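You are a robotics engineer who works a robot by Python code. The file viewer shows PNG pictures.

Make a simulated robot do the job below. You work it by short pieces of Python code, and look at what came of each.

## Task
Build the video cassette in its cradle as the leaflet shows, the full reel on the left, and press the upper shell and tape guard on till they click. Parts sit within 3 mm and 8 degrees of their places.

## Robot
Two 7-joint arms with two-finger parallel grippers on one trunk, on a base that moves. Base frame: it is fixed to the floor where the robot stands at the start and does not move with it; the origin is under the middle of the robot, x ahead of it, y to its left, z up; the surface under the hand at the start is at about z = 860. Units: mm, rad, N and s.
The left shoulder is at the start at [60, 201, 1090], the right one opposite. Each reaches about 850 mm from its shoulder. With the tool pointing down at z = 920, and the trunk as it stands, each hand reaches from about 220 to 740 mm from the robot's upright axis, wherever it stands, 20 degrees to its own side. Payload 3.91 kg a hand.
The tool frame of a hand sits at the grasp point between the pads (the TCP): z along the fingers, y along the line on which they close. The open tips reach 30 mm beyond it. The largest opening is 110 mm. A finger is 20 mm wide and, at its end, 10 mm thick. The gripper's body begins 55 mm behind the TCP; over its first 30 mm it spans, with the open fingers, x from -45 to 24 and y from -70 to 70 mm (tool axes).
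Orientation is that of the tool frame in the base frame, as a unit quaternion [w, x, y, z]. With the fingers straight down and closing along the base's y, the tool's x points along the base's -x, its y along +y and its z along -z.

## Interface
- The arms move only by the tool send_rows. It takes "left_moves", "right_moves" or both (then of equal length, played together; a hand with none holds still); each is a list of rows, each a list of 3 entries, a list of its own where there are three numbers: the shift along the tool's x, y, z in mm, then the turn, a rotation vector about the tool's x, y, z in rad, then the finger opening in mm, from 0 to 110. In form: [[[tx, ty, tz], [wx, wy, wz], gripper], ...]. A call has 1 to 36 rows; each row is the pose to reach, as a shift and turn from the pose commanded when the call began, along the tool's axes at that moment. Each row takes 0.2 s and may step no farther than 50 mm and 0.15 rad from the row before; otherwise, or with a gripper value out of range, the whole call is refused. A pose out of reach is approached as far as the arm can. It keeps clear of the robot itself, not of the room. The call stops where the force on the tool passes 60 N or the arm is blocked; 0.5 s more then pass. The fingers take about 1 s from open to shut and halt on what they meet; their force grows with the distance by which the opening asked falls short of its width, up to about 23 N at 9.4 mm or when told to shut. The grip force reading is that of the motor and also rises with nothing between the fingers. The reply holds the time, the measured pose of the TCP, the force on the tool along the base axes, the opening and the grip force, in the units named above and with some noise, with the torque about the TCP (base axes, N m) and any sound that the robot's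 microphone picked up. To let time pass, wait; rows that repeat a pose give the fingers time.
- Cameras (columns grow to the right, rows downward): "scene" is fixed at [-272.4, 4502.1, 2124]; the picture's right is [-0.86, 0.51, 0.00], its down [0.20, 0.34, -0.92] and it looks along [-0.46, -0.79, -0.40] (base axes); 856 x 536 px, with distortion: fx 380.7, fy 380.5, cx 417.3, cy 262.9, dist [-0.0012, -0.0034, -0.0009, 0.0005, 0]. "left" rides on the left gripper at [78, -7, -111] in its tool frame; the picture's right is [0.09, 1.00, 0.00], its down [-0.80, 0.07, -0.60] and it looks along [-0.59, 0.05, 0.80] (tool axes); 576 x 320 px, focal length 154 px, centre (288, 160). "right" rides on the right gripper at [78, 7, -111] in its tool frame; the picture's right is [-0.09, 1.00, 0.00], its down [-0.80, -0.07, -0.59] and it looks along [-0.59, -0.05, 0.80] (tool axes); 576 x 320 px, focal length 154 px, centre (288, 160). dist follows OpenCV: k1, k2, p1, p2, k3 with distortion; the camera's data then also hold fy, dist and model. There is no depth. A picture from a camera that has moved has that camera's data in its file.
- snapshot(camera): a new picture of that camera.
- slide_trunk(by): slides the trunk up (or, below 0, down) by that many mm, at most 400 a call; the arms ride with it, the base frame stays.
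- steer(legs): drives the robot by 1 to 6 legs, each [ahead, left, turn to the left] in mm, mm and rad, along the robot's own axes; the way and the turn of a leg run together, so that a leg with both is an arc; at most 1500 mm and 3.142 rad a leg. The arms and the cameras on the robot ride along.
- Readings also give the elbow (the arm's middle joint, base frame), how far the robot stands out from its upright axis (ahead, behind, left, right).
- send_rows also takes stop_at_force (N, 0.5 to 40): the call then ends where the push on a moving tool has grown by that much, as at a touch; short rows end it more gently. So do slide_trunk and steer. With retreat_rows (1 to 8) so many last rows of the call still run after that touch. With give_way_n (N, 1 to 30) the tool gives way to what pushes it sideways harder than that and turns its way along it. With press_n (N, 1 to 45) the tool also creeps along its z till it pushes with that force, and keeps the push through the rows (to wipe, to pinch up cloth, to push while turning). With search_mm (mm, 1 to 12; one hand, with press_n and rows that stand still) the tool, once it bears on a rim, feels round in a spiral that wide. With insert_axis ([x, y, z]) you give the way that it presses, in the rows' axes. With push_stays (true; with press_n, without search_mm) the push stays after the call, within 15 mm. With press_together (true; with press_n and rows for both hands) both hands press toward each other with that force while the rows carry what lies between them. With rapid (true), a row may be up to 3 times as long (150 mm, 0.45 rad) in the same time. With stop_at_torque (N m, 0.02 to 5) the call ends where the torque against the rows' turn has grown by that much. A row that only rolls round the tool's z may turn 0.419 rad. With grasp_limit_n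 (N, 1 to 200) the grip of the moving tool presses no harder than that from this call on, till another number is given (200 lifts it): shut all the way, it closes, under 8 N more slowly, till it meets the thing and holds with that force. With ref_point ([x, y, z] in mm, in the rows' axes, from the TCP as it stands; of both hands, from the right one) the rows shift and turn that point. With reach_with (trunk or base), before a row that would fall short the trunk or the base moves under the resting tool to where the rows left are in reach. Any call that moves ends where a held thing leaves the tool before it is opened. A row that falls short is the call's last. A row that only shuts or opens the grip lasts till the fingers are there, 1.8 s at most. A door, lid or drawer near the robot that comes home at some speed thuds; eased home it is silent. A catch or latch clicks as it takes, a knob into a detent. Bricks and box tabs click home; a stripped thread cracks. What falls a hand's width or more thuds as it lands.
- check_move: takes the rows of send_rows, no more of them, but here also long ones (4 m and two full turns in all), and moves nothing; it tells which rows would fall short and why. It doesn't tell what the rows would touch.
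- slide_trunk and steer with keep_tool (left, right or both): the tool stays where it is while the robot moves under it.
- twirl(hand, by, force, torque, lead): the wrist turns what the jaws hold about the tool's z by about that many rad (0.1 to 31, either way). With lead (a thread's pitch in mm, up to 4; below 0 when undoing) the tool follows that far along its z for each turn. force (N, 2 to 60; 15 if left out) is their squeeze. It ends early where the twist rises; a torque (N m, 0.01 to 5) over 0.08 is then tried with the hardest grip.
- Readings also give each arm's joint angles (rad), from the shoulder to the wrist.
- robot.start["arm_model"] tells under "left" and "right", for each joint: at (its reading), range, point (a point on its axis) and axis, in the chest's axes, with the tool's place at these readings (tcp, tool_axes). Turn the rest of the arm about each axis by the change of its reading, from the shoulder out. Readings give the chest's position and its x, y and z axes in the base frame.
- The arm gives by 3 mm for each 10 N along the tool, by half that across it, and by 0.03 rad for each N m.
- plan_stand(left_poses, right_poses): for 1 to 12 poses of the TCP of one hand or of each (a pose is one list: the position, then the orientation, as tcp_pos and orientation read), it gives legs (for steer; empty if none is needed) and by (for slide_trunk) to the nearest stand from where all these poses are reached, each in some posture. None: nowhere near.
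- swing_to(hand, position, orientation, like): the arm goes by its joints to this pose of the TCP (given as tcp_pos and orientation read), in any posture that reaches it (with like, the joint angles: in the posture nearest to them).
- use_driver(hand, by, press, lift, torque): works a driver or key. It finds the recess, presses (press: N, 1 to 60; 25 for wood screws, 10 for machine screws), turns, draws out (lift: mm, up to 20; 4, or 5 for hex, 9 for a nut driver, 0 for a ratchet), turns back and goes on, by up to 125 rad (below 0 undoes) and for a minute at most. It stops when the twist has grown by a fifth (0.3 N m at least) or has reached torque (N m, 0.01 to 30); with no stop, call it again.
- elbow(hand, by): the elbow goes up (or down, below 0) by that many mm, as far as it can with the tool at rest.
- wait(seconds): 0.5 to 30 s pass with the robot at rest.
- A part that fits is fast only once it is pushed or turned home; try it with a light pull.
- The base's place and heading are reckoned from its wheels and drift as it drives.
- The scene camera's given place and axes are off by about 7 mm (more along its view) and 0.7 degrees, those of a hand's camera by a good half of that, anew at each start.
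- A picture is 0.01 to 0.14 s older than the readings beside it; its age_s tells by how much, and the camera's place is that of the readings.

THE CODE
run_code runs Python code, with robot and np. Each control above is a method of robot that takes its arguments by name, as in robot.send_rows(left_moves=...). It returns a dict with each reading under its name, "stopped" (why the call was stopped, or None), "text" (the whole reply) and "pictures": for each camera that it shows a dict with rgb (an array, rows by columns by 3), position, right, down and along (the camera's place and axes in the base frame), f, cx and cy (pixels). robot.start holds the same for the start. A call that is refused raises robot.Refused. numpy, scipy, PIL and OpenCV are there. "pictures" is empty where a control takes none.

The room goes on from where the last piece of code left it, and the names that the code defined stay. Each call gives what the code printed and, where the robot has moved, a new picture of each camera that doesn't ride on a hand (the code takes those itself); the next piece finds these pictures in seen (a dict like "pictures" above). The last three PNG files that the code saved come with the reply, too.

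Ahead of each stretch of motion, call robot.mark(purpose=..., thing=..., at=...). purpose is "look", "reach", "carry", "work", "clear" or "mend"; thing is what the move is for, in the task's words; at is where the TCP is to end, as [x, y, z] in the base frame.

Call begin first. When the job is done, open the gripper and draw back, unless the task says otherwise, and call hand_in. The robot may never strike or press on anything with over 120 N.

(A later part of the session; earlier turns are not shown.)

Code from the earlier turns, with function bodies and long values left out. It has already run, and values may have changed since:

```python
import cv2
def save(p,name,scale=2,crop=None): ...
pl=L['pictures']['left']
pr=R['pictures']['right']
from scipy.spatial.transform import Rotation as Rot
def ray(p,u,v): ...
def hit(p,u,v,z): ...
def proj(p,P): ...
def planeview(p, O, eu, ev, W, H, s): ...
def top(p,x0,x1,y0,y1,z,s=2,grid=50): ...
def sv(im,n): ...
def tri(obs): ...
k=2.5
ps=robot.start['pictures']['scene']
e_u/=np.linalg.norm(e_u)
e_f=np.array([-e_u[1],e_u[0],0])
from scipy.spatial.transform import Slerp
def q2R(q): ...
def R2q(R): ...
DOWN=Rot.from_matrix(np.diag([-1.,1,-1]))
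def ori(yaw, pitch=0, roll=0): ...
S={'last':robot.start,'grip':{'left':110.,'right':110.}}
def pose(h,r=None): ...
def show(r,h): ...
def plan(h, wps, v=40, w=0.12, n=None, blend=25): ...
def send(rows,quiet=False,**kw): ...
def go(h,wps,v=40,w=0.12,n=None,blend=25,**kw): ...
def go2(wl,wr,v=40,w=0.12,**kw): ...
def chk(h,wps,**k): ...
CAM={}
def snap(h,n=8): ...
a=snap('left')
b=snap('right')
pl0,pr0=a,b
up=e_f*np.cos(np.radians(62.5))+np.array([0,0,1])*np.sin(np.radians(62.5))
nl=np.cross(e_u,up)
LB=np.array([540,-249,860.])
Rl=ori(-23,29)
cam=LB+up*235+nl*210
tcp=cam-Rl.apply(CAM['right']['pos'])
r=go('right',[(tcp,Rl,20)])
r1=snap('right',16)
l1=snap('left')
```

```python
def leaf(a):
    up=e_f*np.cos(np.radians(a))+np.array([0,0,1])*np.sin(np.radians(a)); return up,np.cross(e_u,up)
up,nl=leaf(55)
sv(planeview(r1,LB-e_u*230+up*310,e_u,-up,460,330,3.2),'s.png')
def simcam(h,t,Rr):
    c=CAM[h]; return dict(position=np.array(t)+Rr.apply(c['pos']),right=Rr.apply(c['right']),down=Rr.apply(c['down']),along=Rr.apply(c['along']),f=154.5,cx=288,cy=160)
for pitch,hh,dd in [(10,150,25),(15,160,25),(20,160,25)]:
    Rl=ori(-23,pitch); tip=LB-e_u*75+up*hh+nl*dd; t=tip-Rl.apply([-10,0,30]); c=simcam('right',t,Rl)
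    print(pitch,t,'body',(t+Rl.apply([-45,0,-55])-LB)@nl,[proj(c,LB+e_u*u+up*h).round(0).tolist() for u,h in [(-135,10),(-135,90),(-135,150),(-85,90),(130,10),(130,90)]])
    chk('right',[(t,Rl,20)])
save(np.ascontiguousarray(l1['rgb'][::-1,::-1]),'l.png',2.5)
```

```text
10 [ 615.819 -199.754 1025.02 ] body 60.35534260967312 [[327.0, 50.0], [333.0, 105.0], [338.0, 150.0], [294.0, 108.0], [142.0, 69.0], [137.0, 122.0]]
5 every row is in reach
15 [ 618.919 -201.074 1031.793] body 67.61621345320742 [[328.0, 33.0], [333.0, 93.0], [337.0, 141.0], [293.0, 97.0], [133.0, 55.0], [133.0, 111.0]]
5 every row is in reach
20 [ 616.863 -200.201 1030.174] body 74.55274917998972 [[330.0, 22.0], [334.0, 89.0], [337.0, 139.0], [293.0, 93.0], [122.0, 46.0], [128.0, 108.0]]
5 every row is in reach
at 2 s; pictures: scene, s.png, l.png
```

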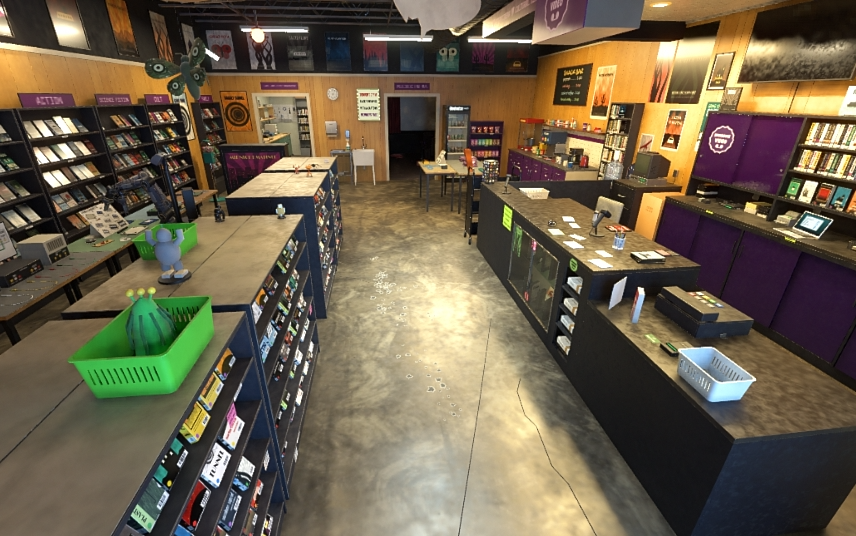

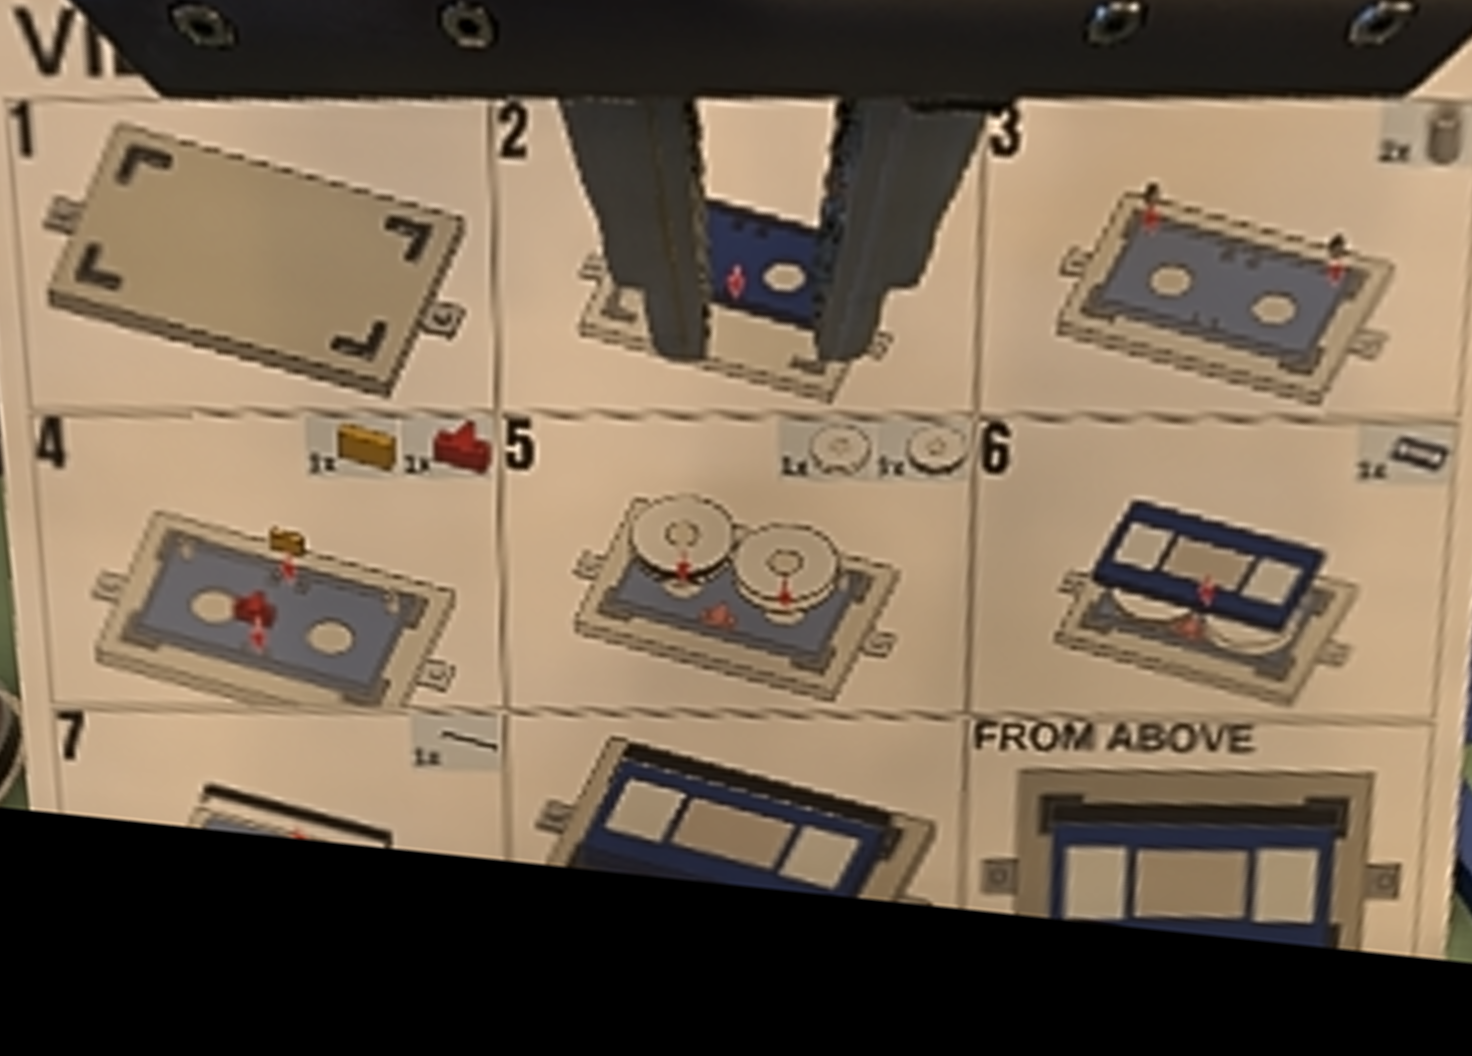

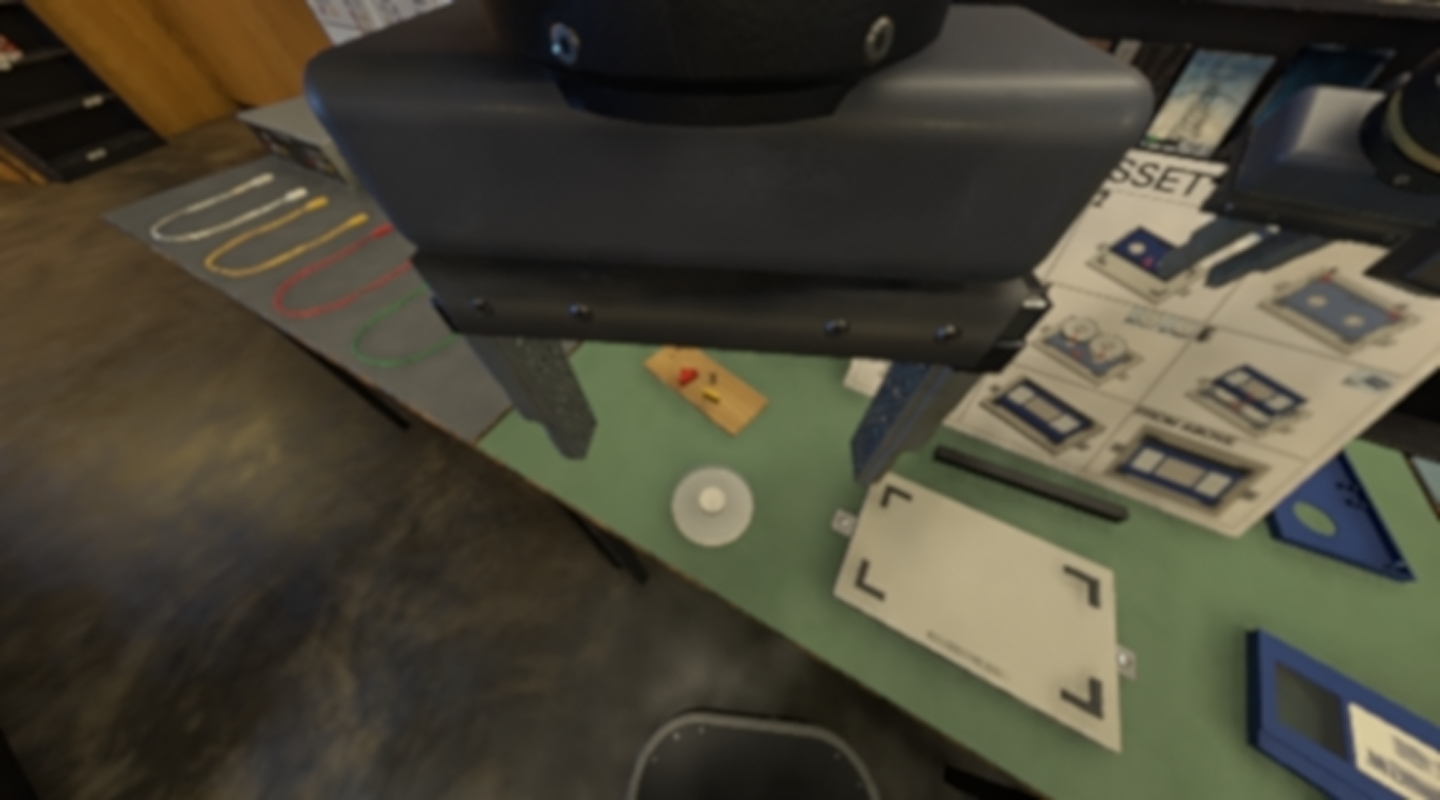

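```python
up,nl=leaf(60)
Rl=ori(-23,5); tip=LB-e_u*65+up*140+nl*22; t=tip-Rl.apply([-10,0,30]); c=simcam('right',t,Rl)
print(t,'body',(t+Rl.apply([-45,0,-55])-LB)@nl,proj(c,[530,-155,870]),proj(c,[470,-330,870]))
robot.mark(purpose='look',thing='leaflet',at=t.tolist())
r=go('right',[(t,Rl,20)])
r2=snap('right',16)
def flip(p): return np.ascontiguousarray(p['rgb'][::-1,::-1])
save(flip(r2),'r.png',2.5)
sv(planeview(r2,LB-e_u*220+up*190,e_u,-up,440,200,3.6),'s.png')
sv(planeview(r2,LB-e_u*210+up*185,e_u,-up,160,185,6),'l.png')
```

```text
[ 600.745 -204.208 1021.258] body 42.083680769322676 [294.463  27.9  ] [160.697  55.91 ]
right t 4.5 pos [ 601.2 -205.3 1023.5] ypr [-23.08   5.19  -0.23] F [0.2, -0.1, 0.0] T [0.01, 0.01, -0.04] w 20.0 gf 0.0 stopped None
  >> ["right joints allow a turn about the tool's z of: [2.967, -4.014]"]
at 5 s; pictures: scene, r.png, s.png, l.png
```

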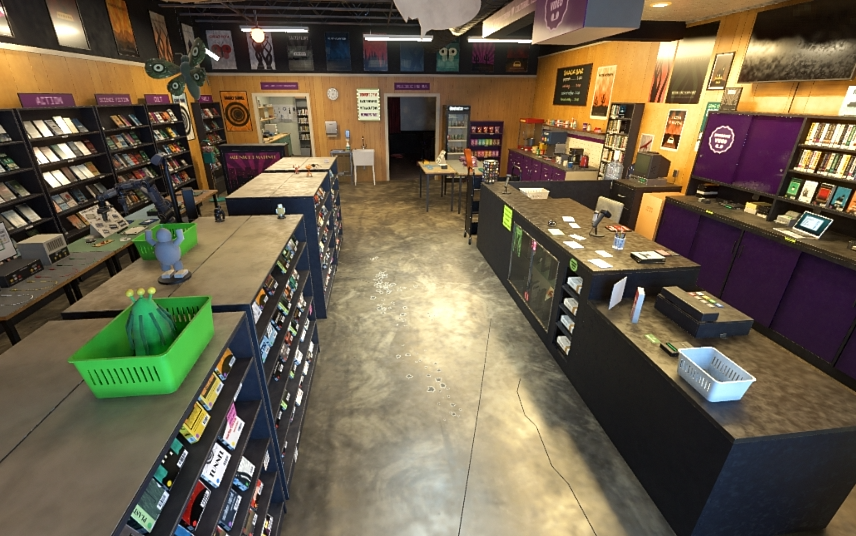

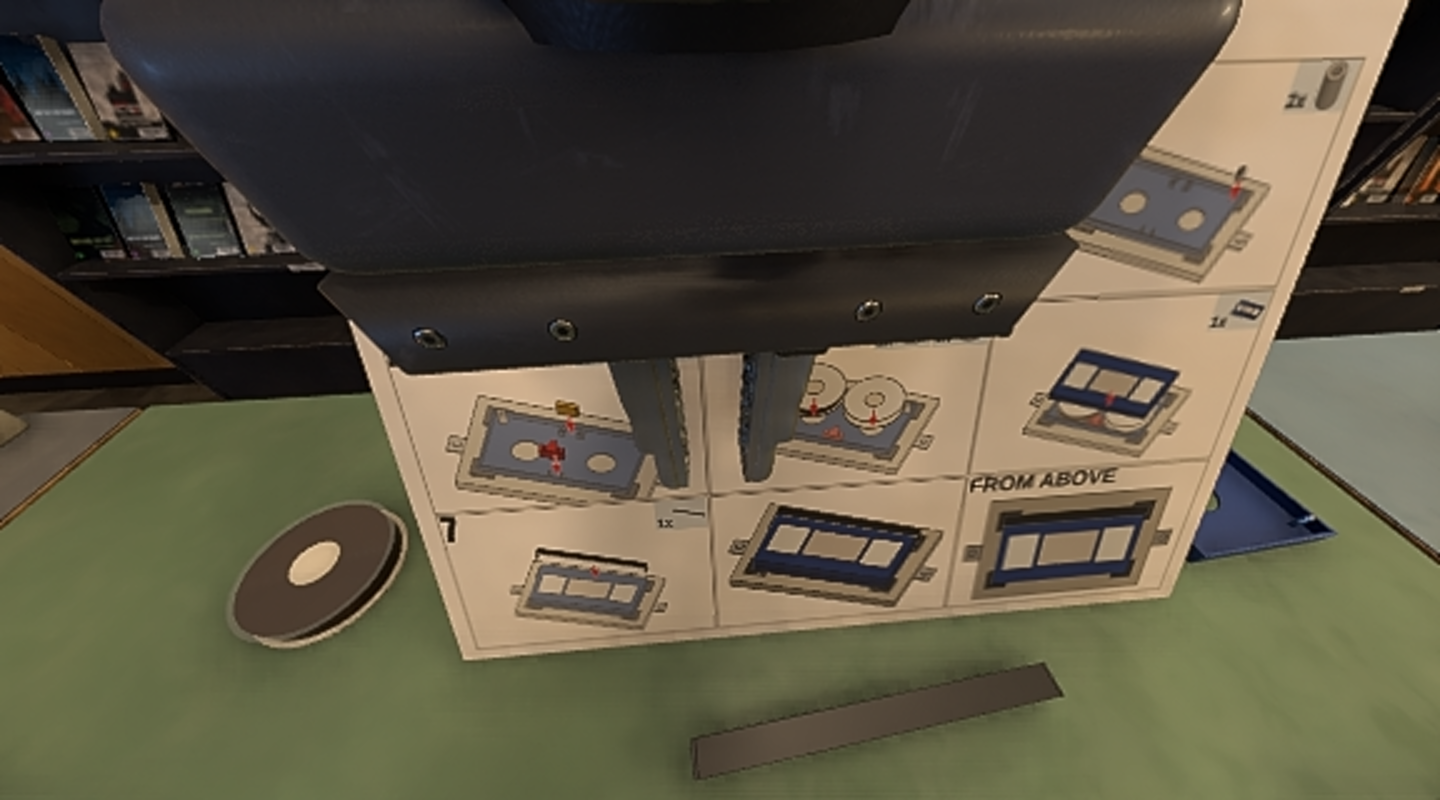

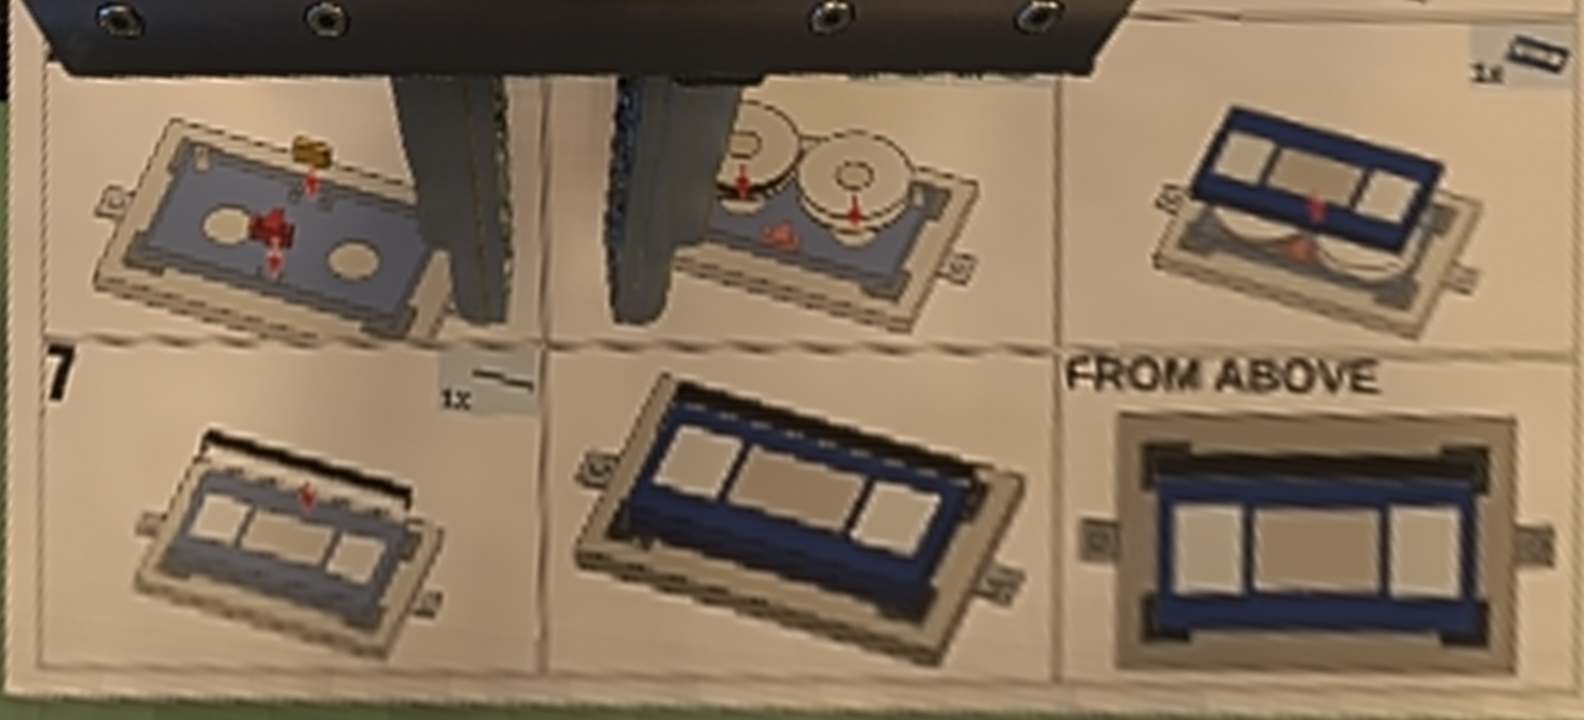

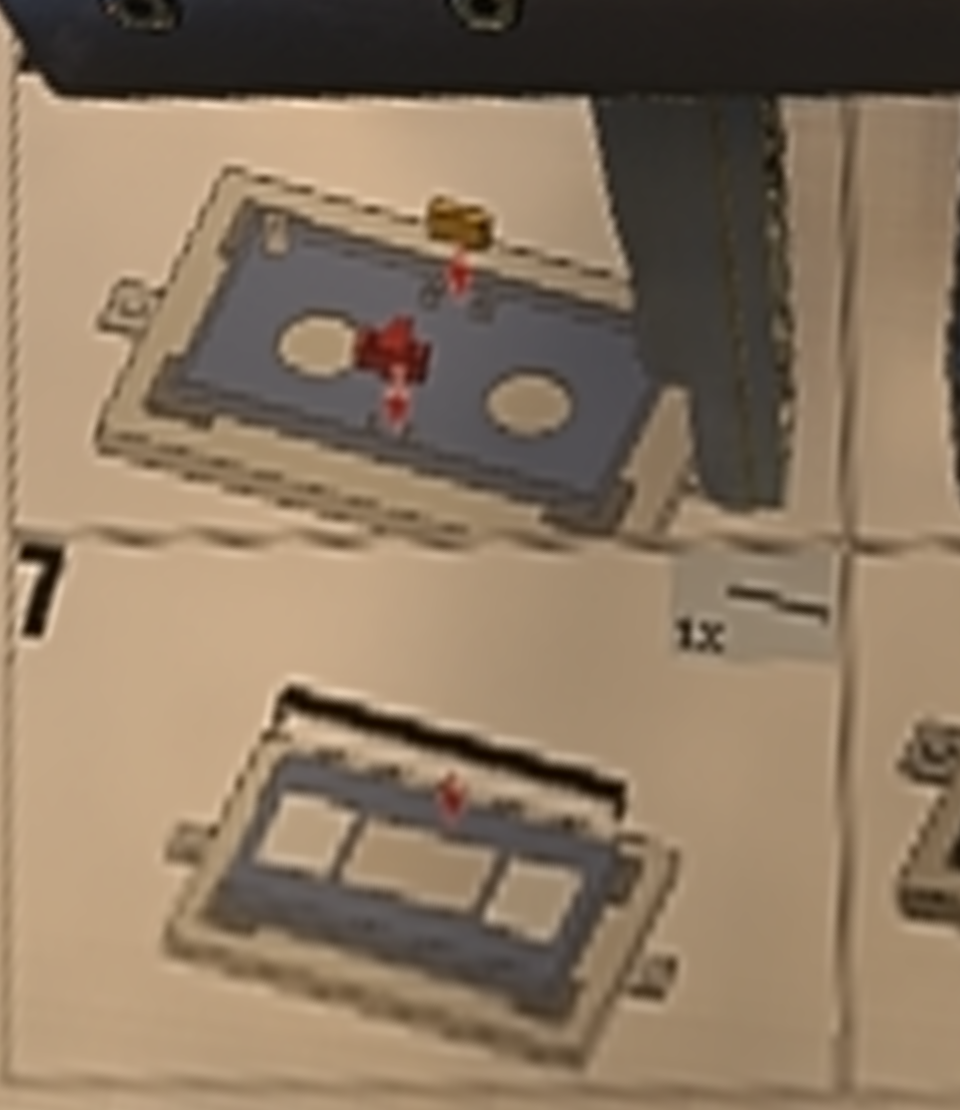

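```python
for p in (pr0,r1,r2,pl0,l1):
    t,Rr=p['tcp']; print(p['hand'],Rr.inv().apply(p['position']-t),Rr.inv().apply(p['right']),Rr.inv().apply(p['along']))
def T(u,f,z): return np.array([LB[0],LB[1],z])+e_u*u+e_f*f
def UF(P):
    d=np.asarray(P,float)-[LB[0],LB[1],0]; return np.array([d@e_u,d@e_f,d[2]])
def tv(p,u0,u1,f0,f1,z,s=4,grid=20):
    im=planeview(p,T(u0,f1,z),e_u,-e_f,u1-u0,f1-f0,s).copy()
    if grid:
        for f in np.arange(np.ceil(f0/grid)*grid,f1,grid):
            i=int(round((f1-f)*s)); cv2.putText(im,str(int(f)),(2,i+4),0,0.4,(255,255,0),1)
            for u in np.arange(np.ceil(u0/grid)*grid,u1,grid):
                cv2.drawMarker(im,(int(round((u-u0)*s)),i),(255,255,0),cv2.MARKER_CROSS,4,1)
        for u in np.arange(np.ceil(u0/grid)*grid,u1,grid):
            cv2.putText(im,str(int(u)),(int((u-u0)*s)-12,12),0,0.4,(255,255,0),1)
    return im
sv(tv(r1,180,400,-20,240,872,4),'r.png')
sv(tv(r2,-380,160,-100,160,880,2.8),'s.png')
sv(tv(pr0,-400,430,-260,-10,870,1.9,50),'l.png')
chk('right',[(T(295,15,1030),ori(-23),110),(T(303,115,1010),ori(-23),110)],blend=40)
print(UF(pose('right')[0]),UF([60,-201,1090]),UF([60,201,1090]))
```

```text
right [  79.6    7.9 -110.8] [-0.087  0.996 -0.   ] [-0.591 -0.052  0.805]
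right [  78.498    5.923 -112.968] [-0.087  0.996  0.001] [-0.591 -0.052  0.805]
right [  80.978    6.203 -111.914] [-0.087  0.996 -0.001] [-0.594 -0.051  0.803]
left [  78.126   -6.    -112.944] [ 0.089  0.996 -0.001] [-0.592  0.053  0.805]
left [  78.225   -6.9   -112.444] [0.088 0.996 0.001] [-0.592  0.052  0.804]
14 every row is in reach
[ -64.165   39.217 1023.5  ] [ 143.672 -460.502 1090.   ] [-226.267 -617.822 1090.   ]
at 5 s; pictures: scene, r.png, s.png, l.png
```

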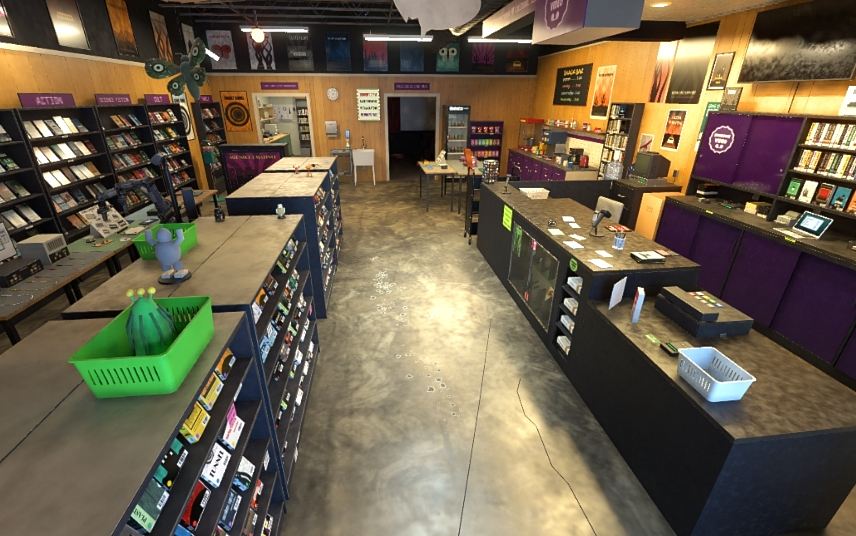

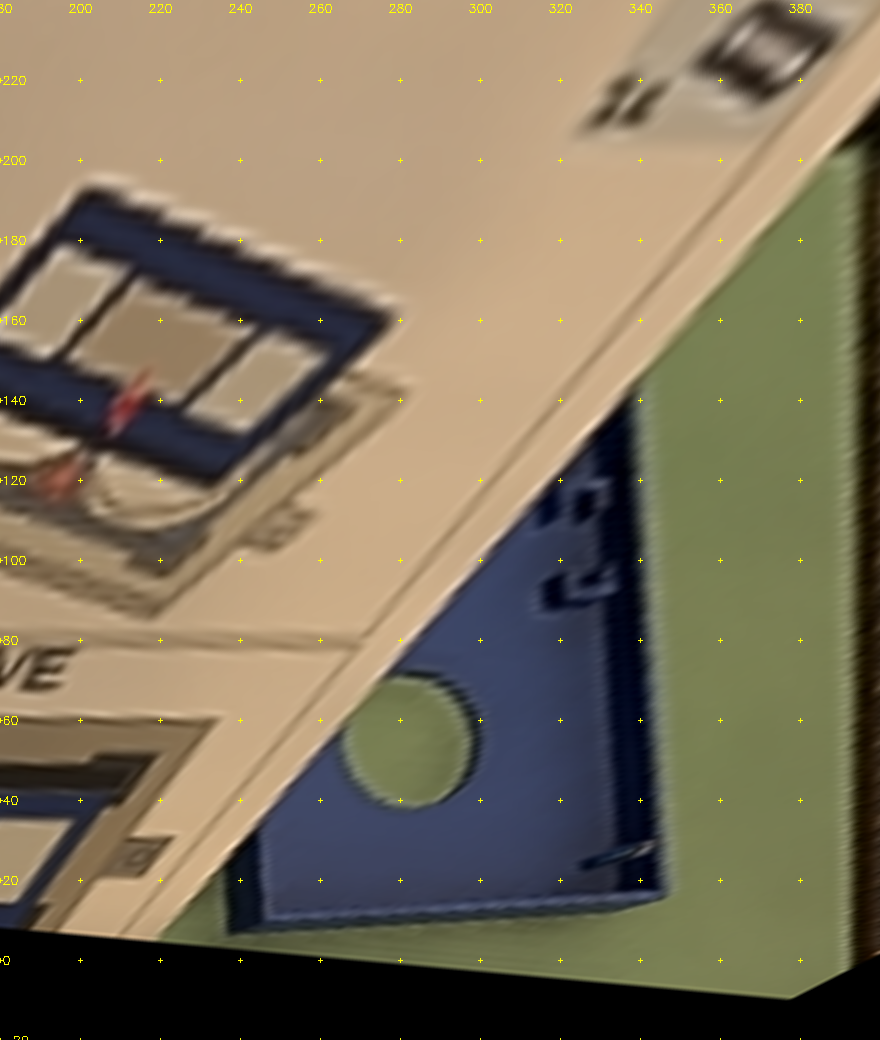

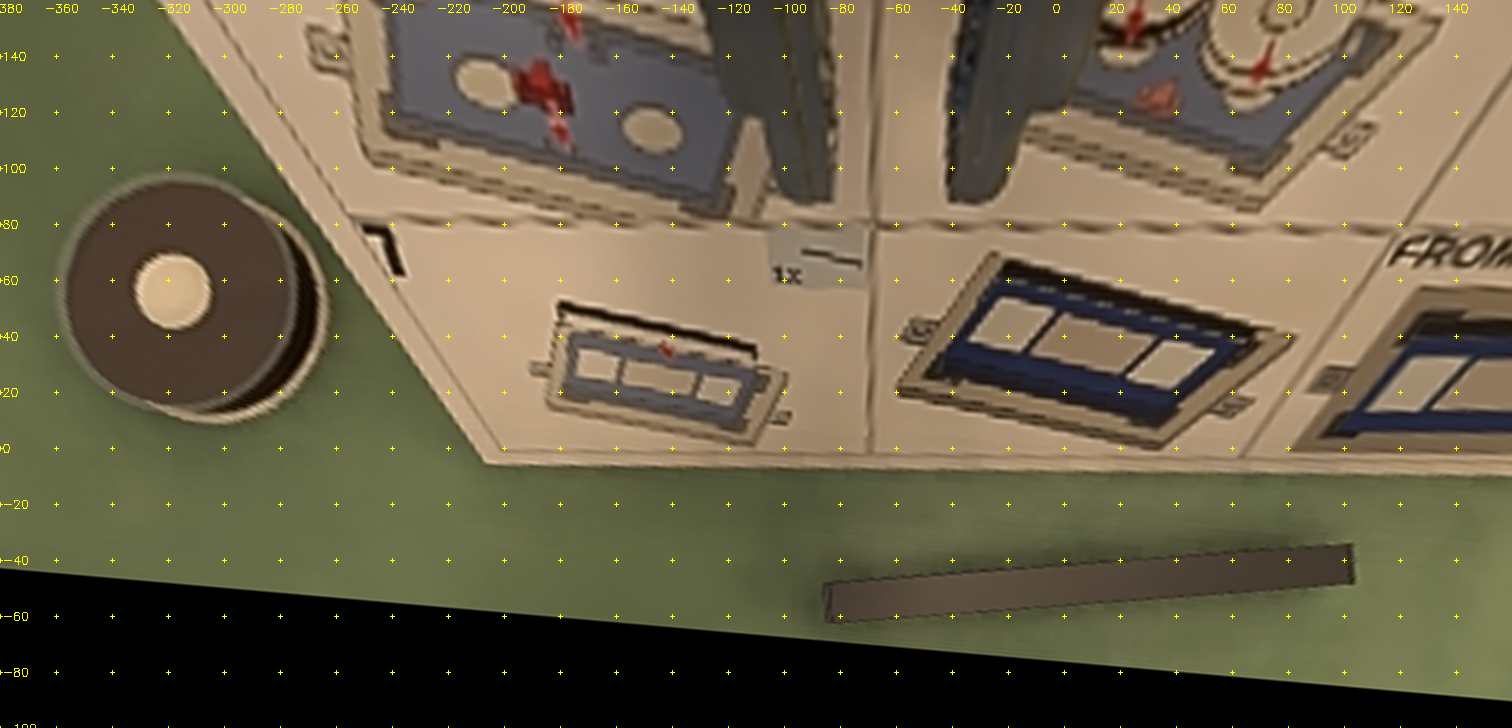

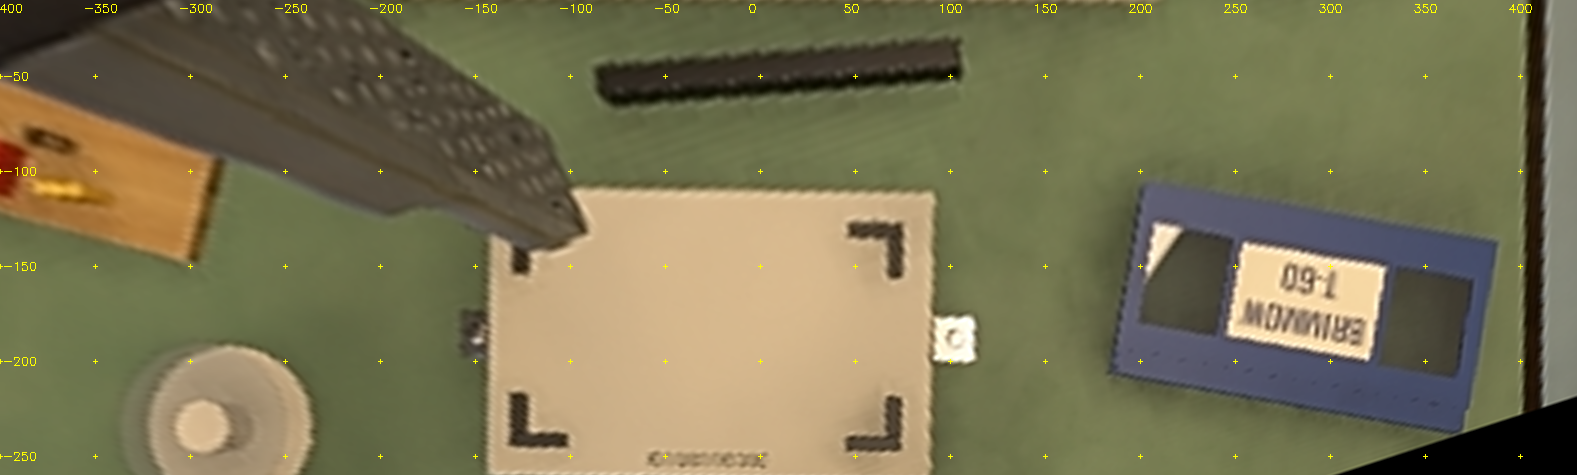

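```python
s=robot.snapshot(camera='right'); print({k:v for k,v in s.items() if k!='pictures'}); print(s['pictures']['right']['position'],r2['position'],r2['spread'],r1['spread'])
c=robot.check_move(right_moves=[[[0,0,0],[0,0,0],20]]); print({k:v for k,v in c.items() if k!='pictures'})
w=robot.wait(seconds=0.5); show(w,'right'); show(w,'left'); S['last']=w
for h in ('right','left'):
    p=snap(h,2); t,Rr=p['tcp']; print(p['position'],Rr.inv().apply(p['position']-t),Rr.inv().apply(p['along']))
```

```text
{'stopped': None, 'text': 'taken', 'taken': ''}
[ 520.3 -163.6 1127.6] [ 520.3 -163.6 1127.6] [0. 0. 0.] [0. 0. 0.]
{'stopped': None, 'text': 'every row is in reach', 'every row is in reach': ''}
right t 5.1 pos [ 601.2 -205.3 1023.3] ypr [-23.08   5.19  -0.23] F [-0.4, 0.1, 0.7] T [0.0, 0.01, 0.0] w 20.0 gf 0.1 stopped None
left t 5.1 pos [ 368.1   85.1 1155.6] ypr [ 0.   -0.11  0.  ] F [0.6, 0.3, 0.2] T [0.01, 0.02, -0.01] w 110.5 gf 0.0 stopped None
[ 520.4 -163.6 1127.5] [  80.877    6.242 -112.005] [-0.593 -0.051  0.803]
[ 290.1   78.2 1268.1] [  78.225   -6.9   -112.344] [-0.592  0.052  0.804]
at 5 s; pictures: scene
```

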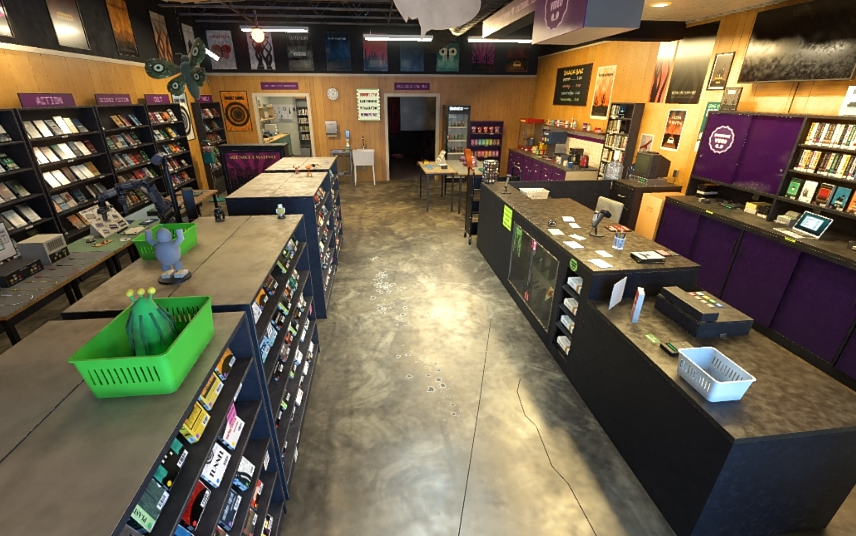

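```python
def gray(im): return cv2.cvtColor(im.astype(np.float32),cv2.COLOR_RGB2GRAY)
def shiftof(a,b):
    M=np.eye(2,3,dtype=np.float32); cv2.findTransformECC(gray(a),gray(b),M,cv2.MOTION_TRANSLATION,(3,200,1e-7),None,5); return M[:,2]
l1b=dict(l1); l1b.update(simcam('left',*l1['tcp']))
for box in [(-350,-230,-290,-170),(-140,110,-270,-100)]:
    A=tv(pl0,*box,870,2,0)
    print('camera place',shiftof(A,tv(l1,*box,870,2,0))/2,'tool reading',shiftof(A,tv(l1b,*box,870,2,0))/2)
print(pl0['position'],l1['position'],l1b['position'],pl0['along'],l1['along'].tolist())
```

```text
camera place [ 1.311 -0.729] tool reading [-0.004 -0.171]
camera place [ 1.67 -0.55] tool reading [ 0.467 -0.084]
[ 289.9   78.9 1268.3] [ 290.    78.1 1268.2] [ 290.1   79.  1268.7] [ 0.59   0.053 -0.806] [0.5905, 0.05220000000000001, -0.8053999999999999]
at 5 s; pictures: none, as the robot has not moved
```

```python
def ortho(c):
    M=np.array([c['right'],c['down'],c['along']]).T; U,_,V=np.linalg.svd(M); M=U@V
    c['right'],c['down'],c['along']=M.T
CAM['right']['pos']=np.array([78,7,-111.]); CAM['left']['pos']=np.array([78,-7,-111.])
for h in CAM: ortho(CAM[h])
import copy; CAM0=copy.deepcopy(CAM)
_snap=snap; PICS=[]
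def fix(q):
    if 'given' not in q: q['given']={k:q[k] for k in ('position','right','down','along')}; PICS.append(q)
    q.update(simcam(q['hand'],*q['tcp'])); return q
def snap(h,n=10): return fix(_snap(h,n))
for p in (pr0,r1,r2,pl0,l1): fix(p)
tgt=T(305,100,1000)
robot.mark(purpose='reach',thing='lower shell',at=tgt.tolist())
r=go('right',[(T(305,10,1025),ori(-21),90),(tgt,ori(-20),110)],blend=40)
print(tgt,UF(pose('right')[0]))
r3=snap('right'); save(flip(r3),'r.png',2.5); sv(tv(r3,180,380,-20,220,872,5),'s.png')
```

```text
right t 8.4 pos [ 511.9 -568.1  997.2] ypr [-20.15  -0.4    0.28] F [0.0, -0.3, -0.3] T [-0.01, -0.02, 0.0] w 107.8 gf 0.1 stopped None
  >> ["right joints allow a turn about the tool's z of: [3.316, -2.967]"]
[ 512.665 -568.809 1000.   ] [304.647  99.018 997.2  ]
at 8 s; pictures: scene, r.png, s.png
```

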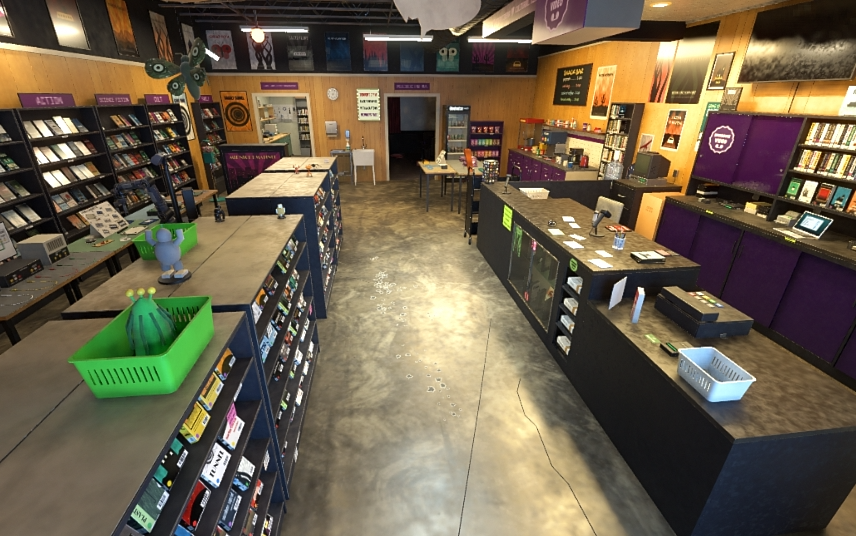

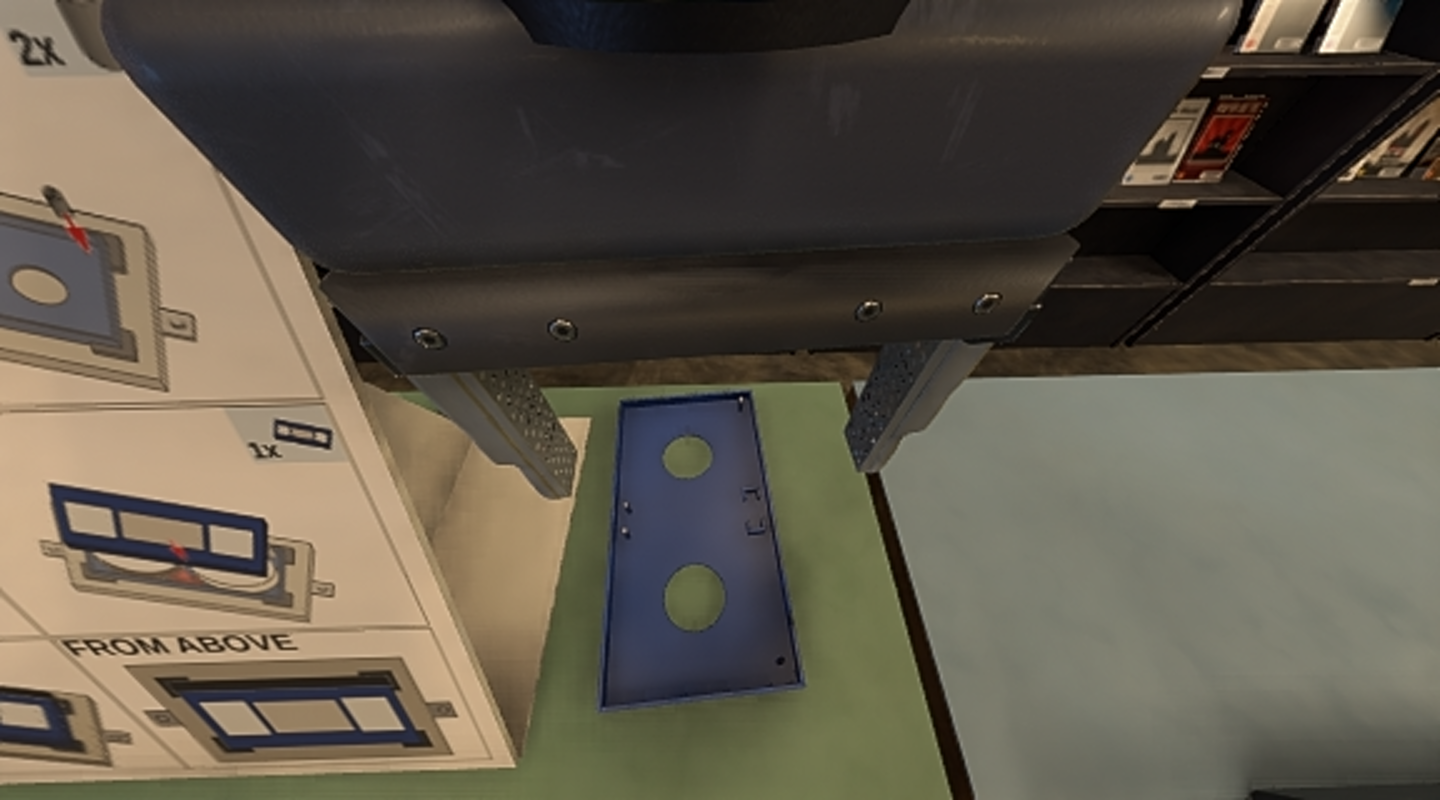

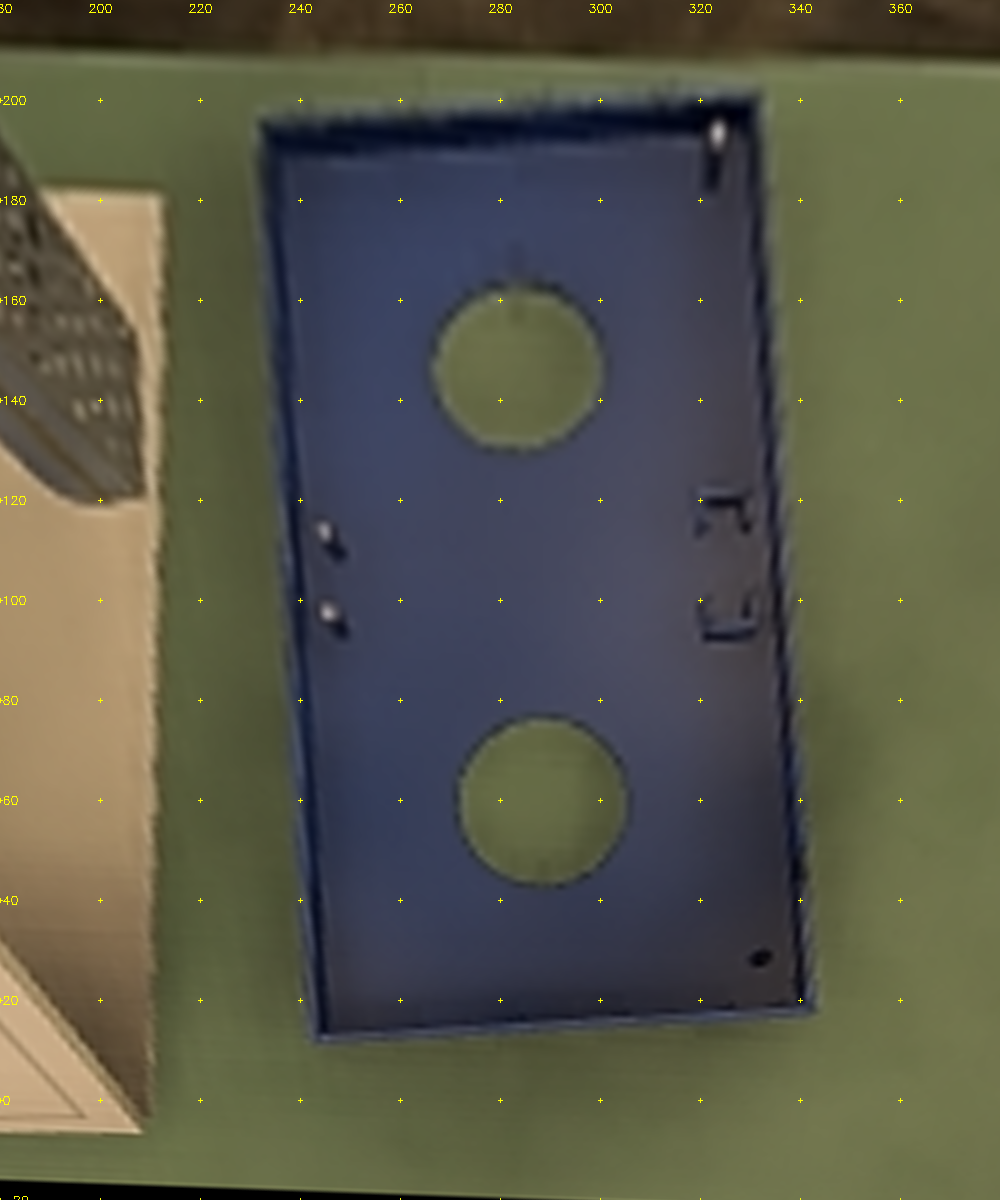

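```python
def zoom(p,box,s,pts=None,lines=None,gain=1.0,ticks=True,interp=cv2.INTER_CUBIC):
    # box in raw px (u0,v0,u1,v1); shown turned by 180 deg; continuous coords (pixel centre = i+0.5)
    u0,v0,u1,v1=box; im=np.clip(p['f32'][v0:v1,u0:u1]*gain,0,255).astype(np.uint8)
    im=np.ascontiguousarray(cv2.resize(im,None,fx=s,fy=s,interpolation=interp)[::-1,::-1])
    cv=lambda uv:(int(round((u1-uv[0])*s-0.5)),int(round((v1-uv[1])*s-0.5)))
    for L_ in (lines or []):
        q=[cv(x) for x in proj(p,np.array(L_))]
        for a,b in zip(q,q[1:]): cv2.line(im,a,b,(0,255,255),1,cv2.LINE_AA)
    for P in (pts if pts is not None else []): cv2.drawMarker(im,cv(proj(p,P)),(255,0,255),cv2.MARKER_CROSS,7,1)
    return im
def tool(p,x): return p['tcp'][0]+p['tcp'][1].apply(x)
def fingers(p,w):
    L_=[]
    for s in (1,-1):
        L_.append(tool(p,[[10,s*w/2,-20],[10,s*w/2,30],[-10,s*w/2,30],[-10,s*w/2,-20]])); L_.append(tool(p,[[10,s*w/2,30],[10,s*(w/2+10),30]]))
    return L_
sv(zoom(r2,(240,110,345,185),13,lines=fingers(r2,20),gain=1.6),'r.png')
sv(np.hstack([zoom(r3,(335,105,425,185),9,lines=fingers(r3,110),gain=1.5),zoom(r3,(165,110,255,190),9,lines=fingers(r3,110),gain=1.5)]),'s.png')
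sv(np.hstack([zoom(pr0,(335,105,425,185),9,gain=1.5),zoom(pr0,(165,110,255,190),9,gain=1.5)]),'l.png')
```

```text
at 8 s; pictures: r.png, s.png, l.png
```

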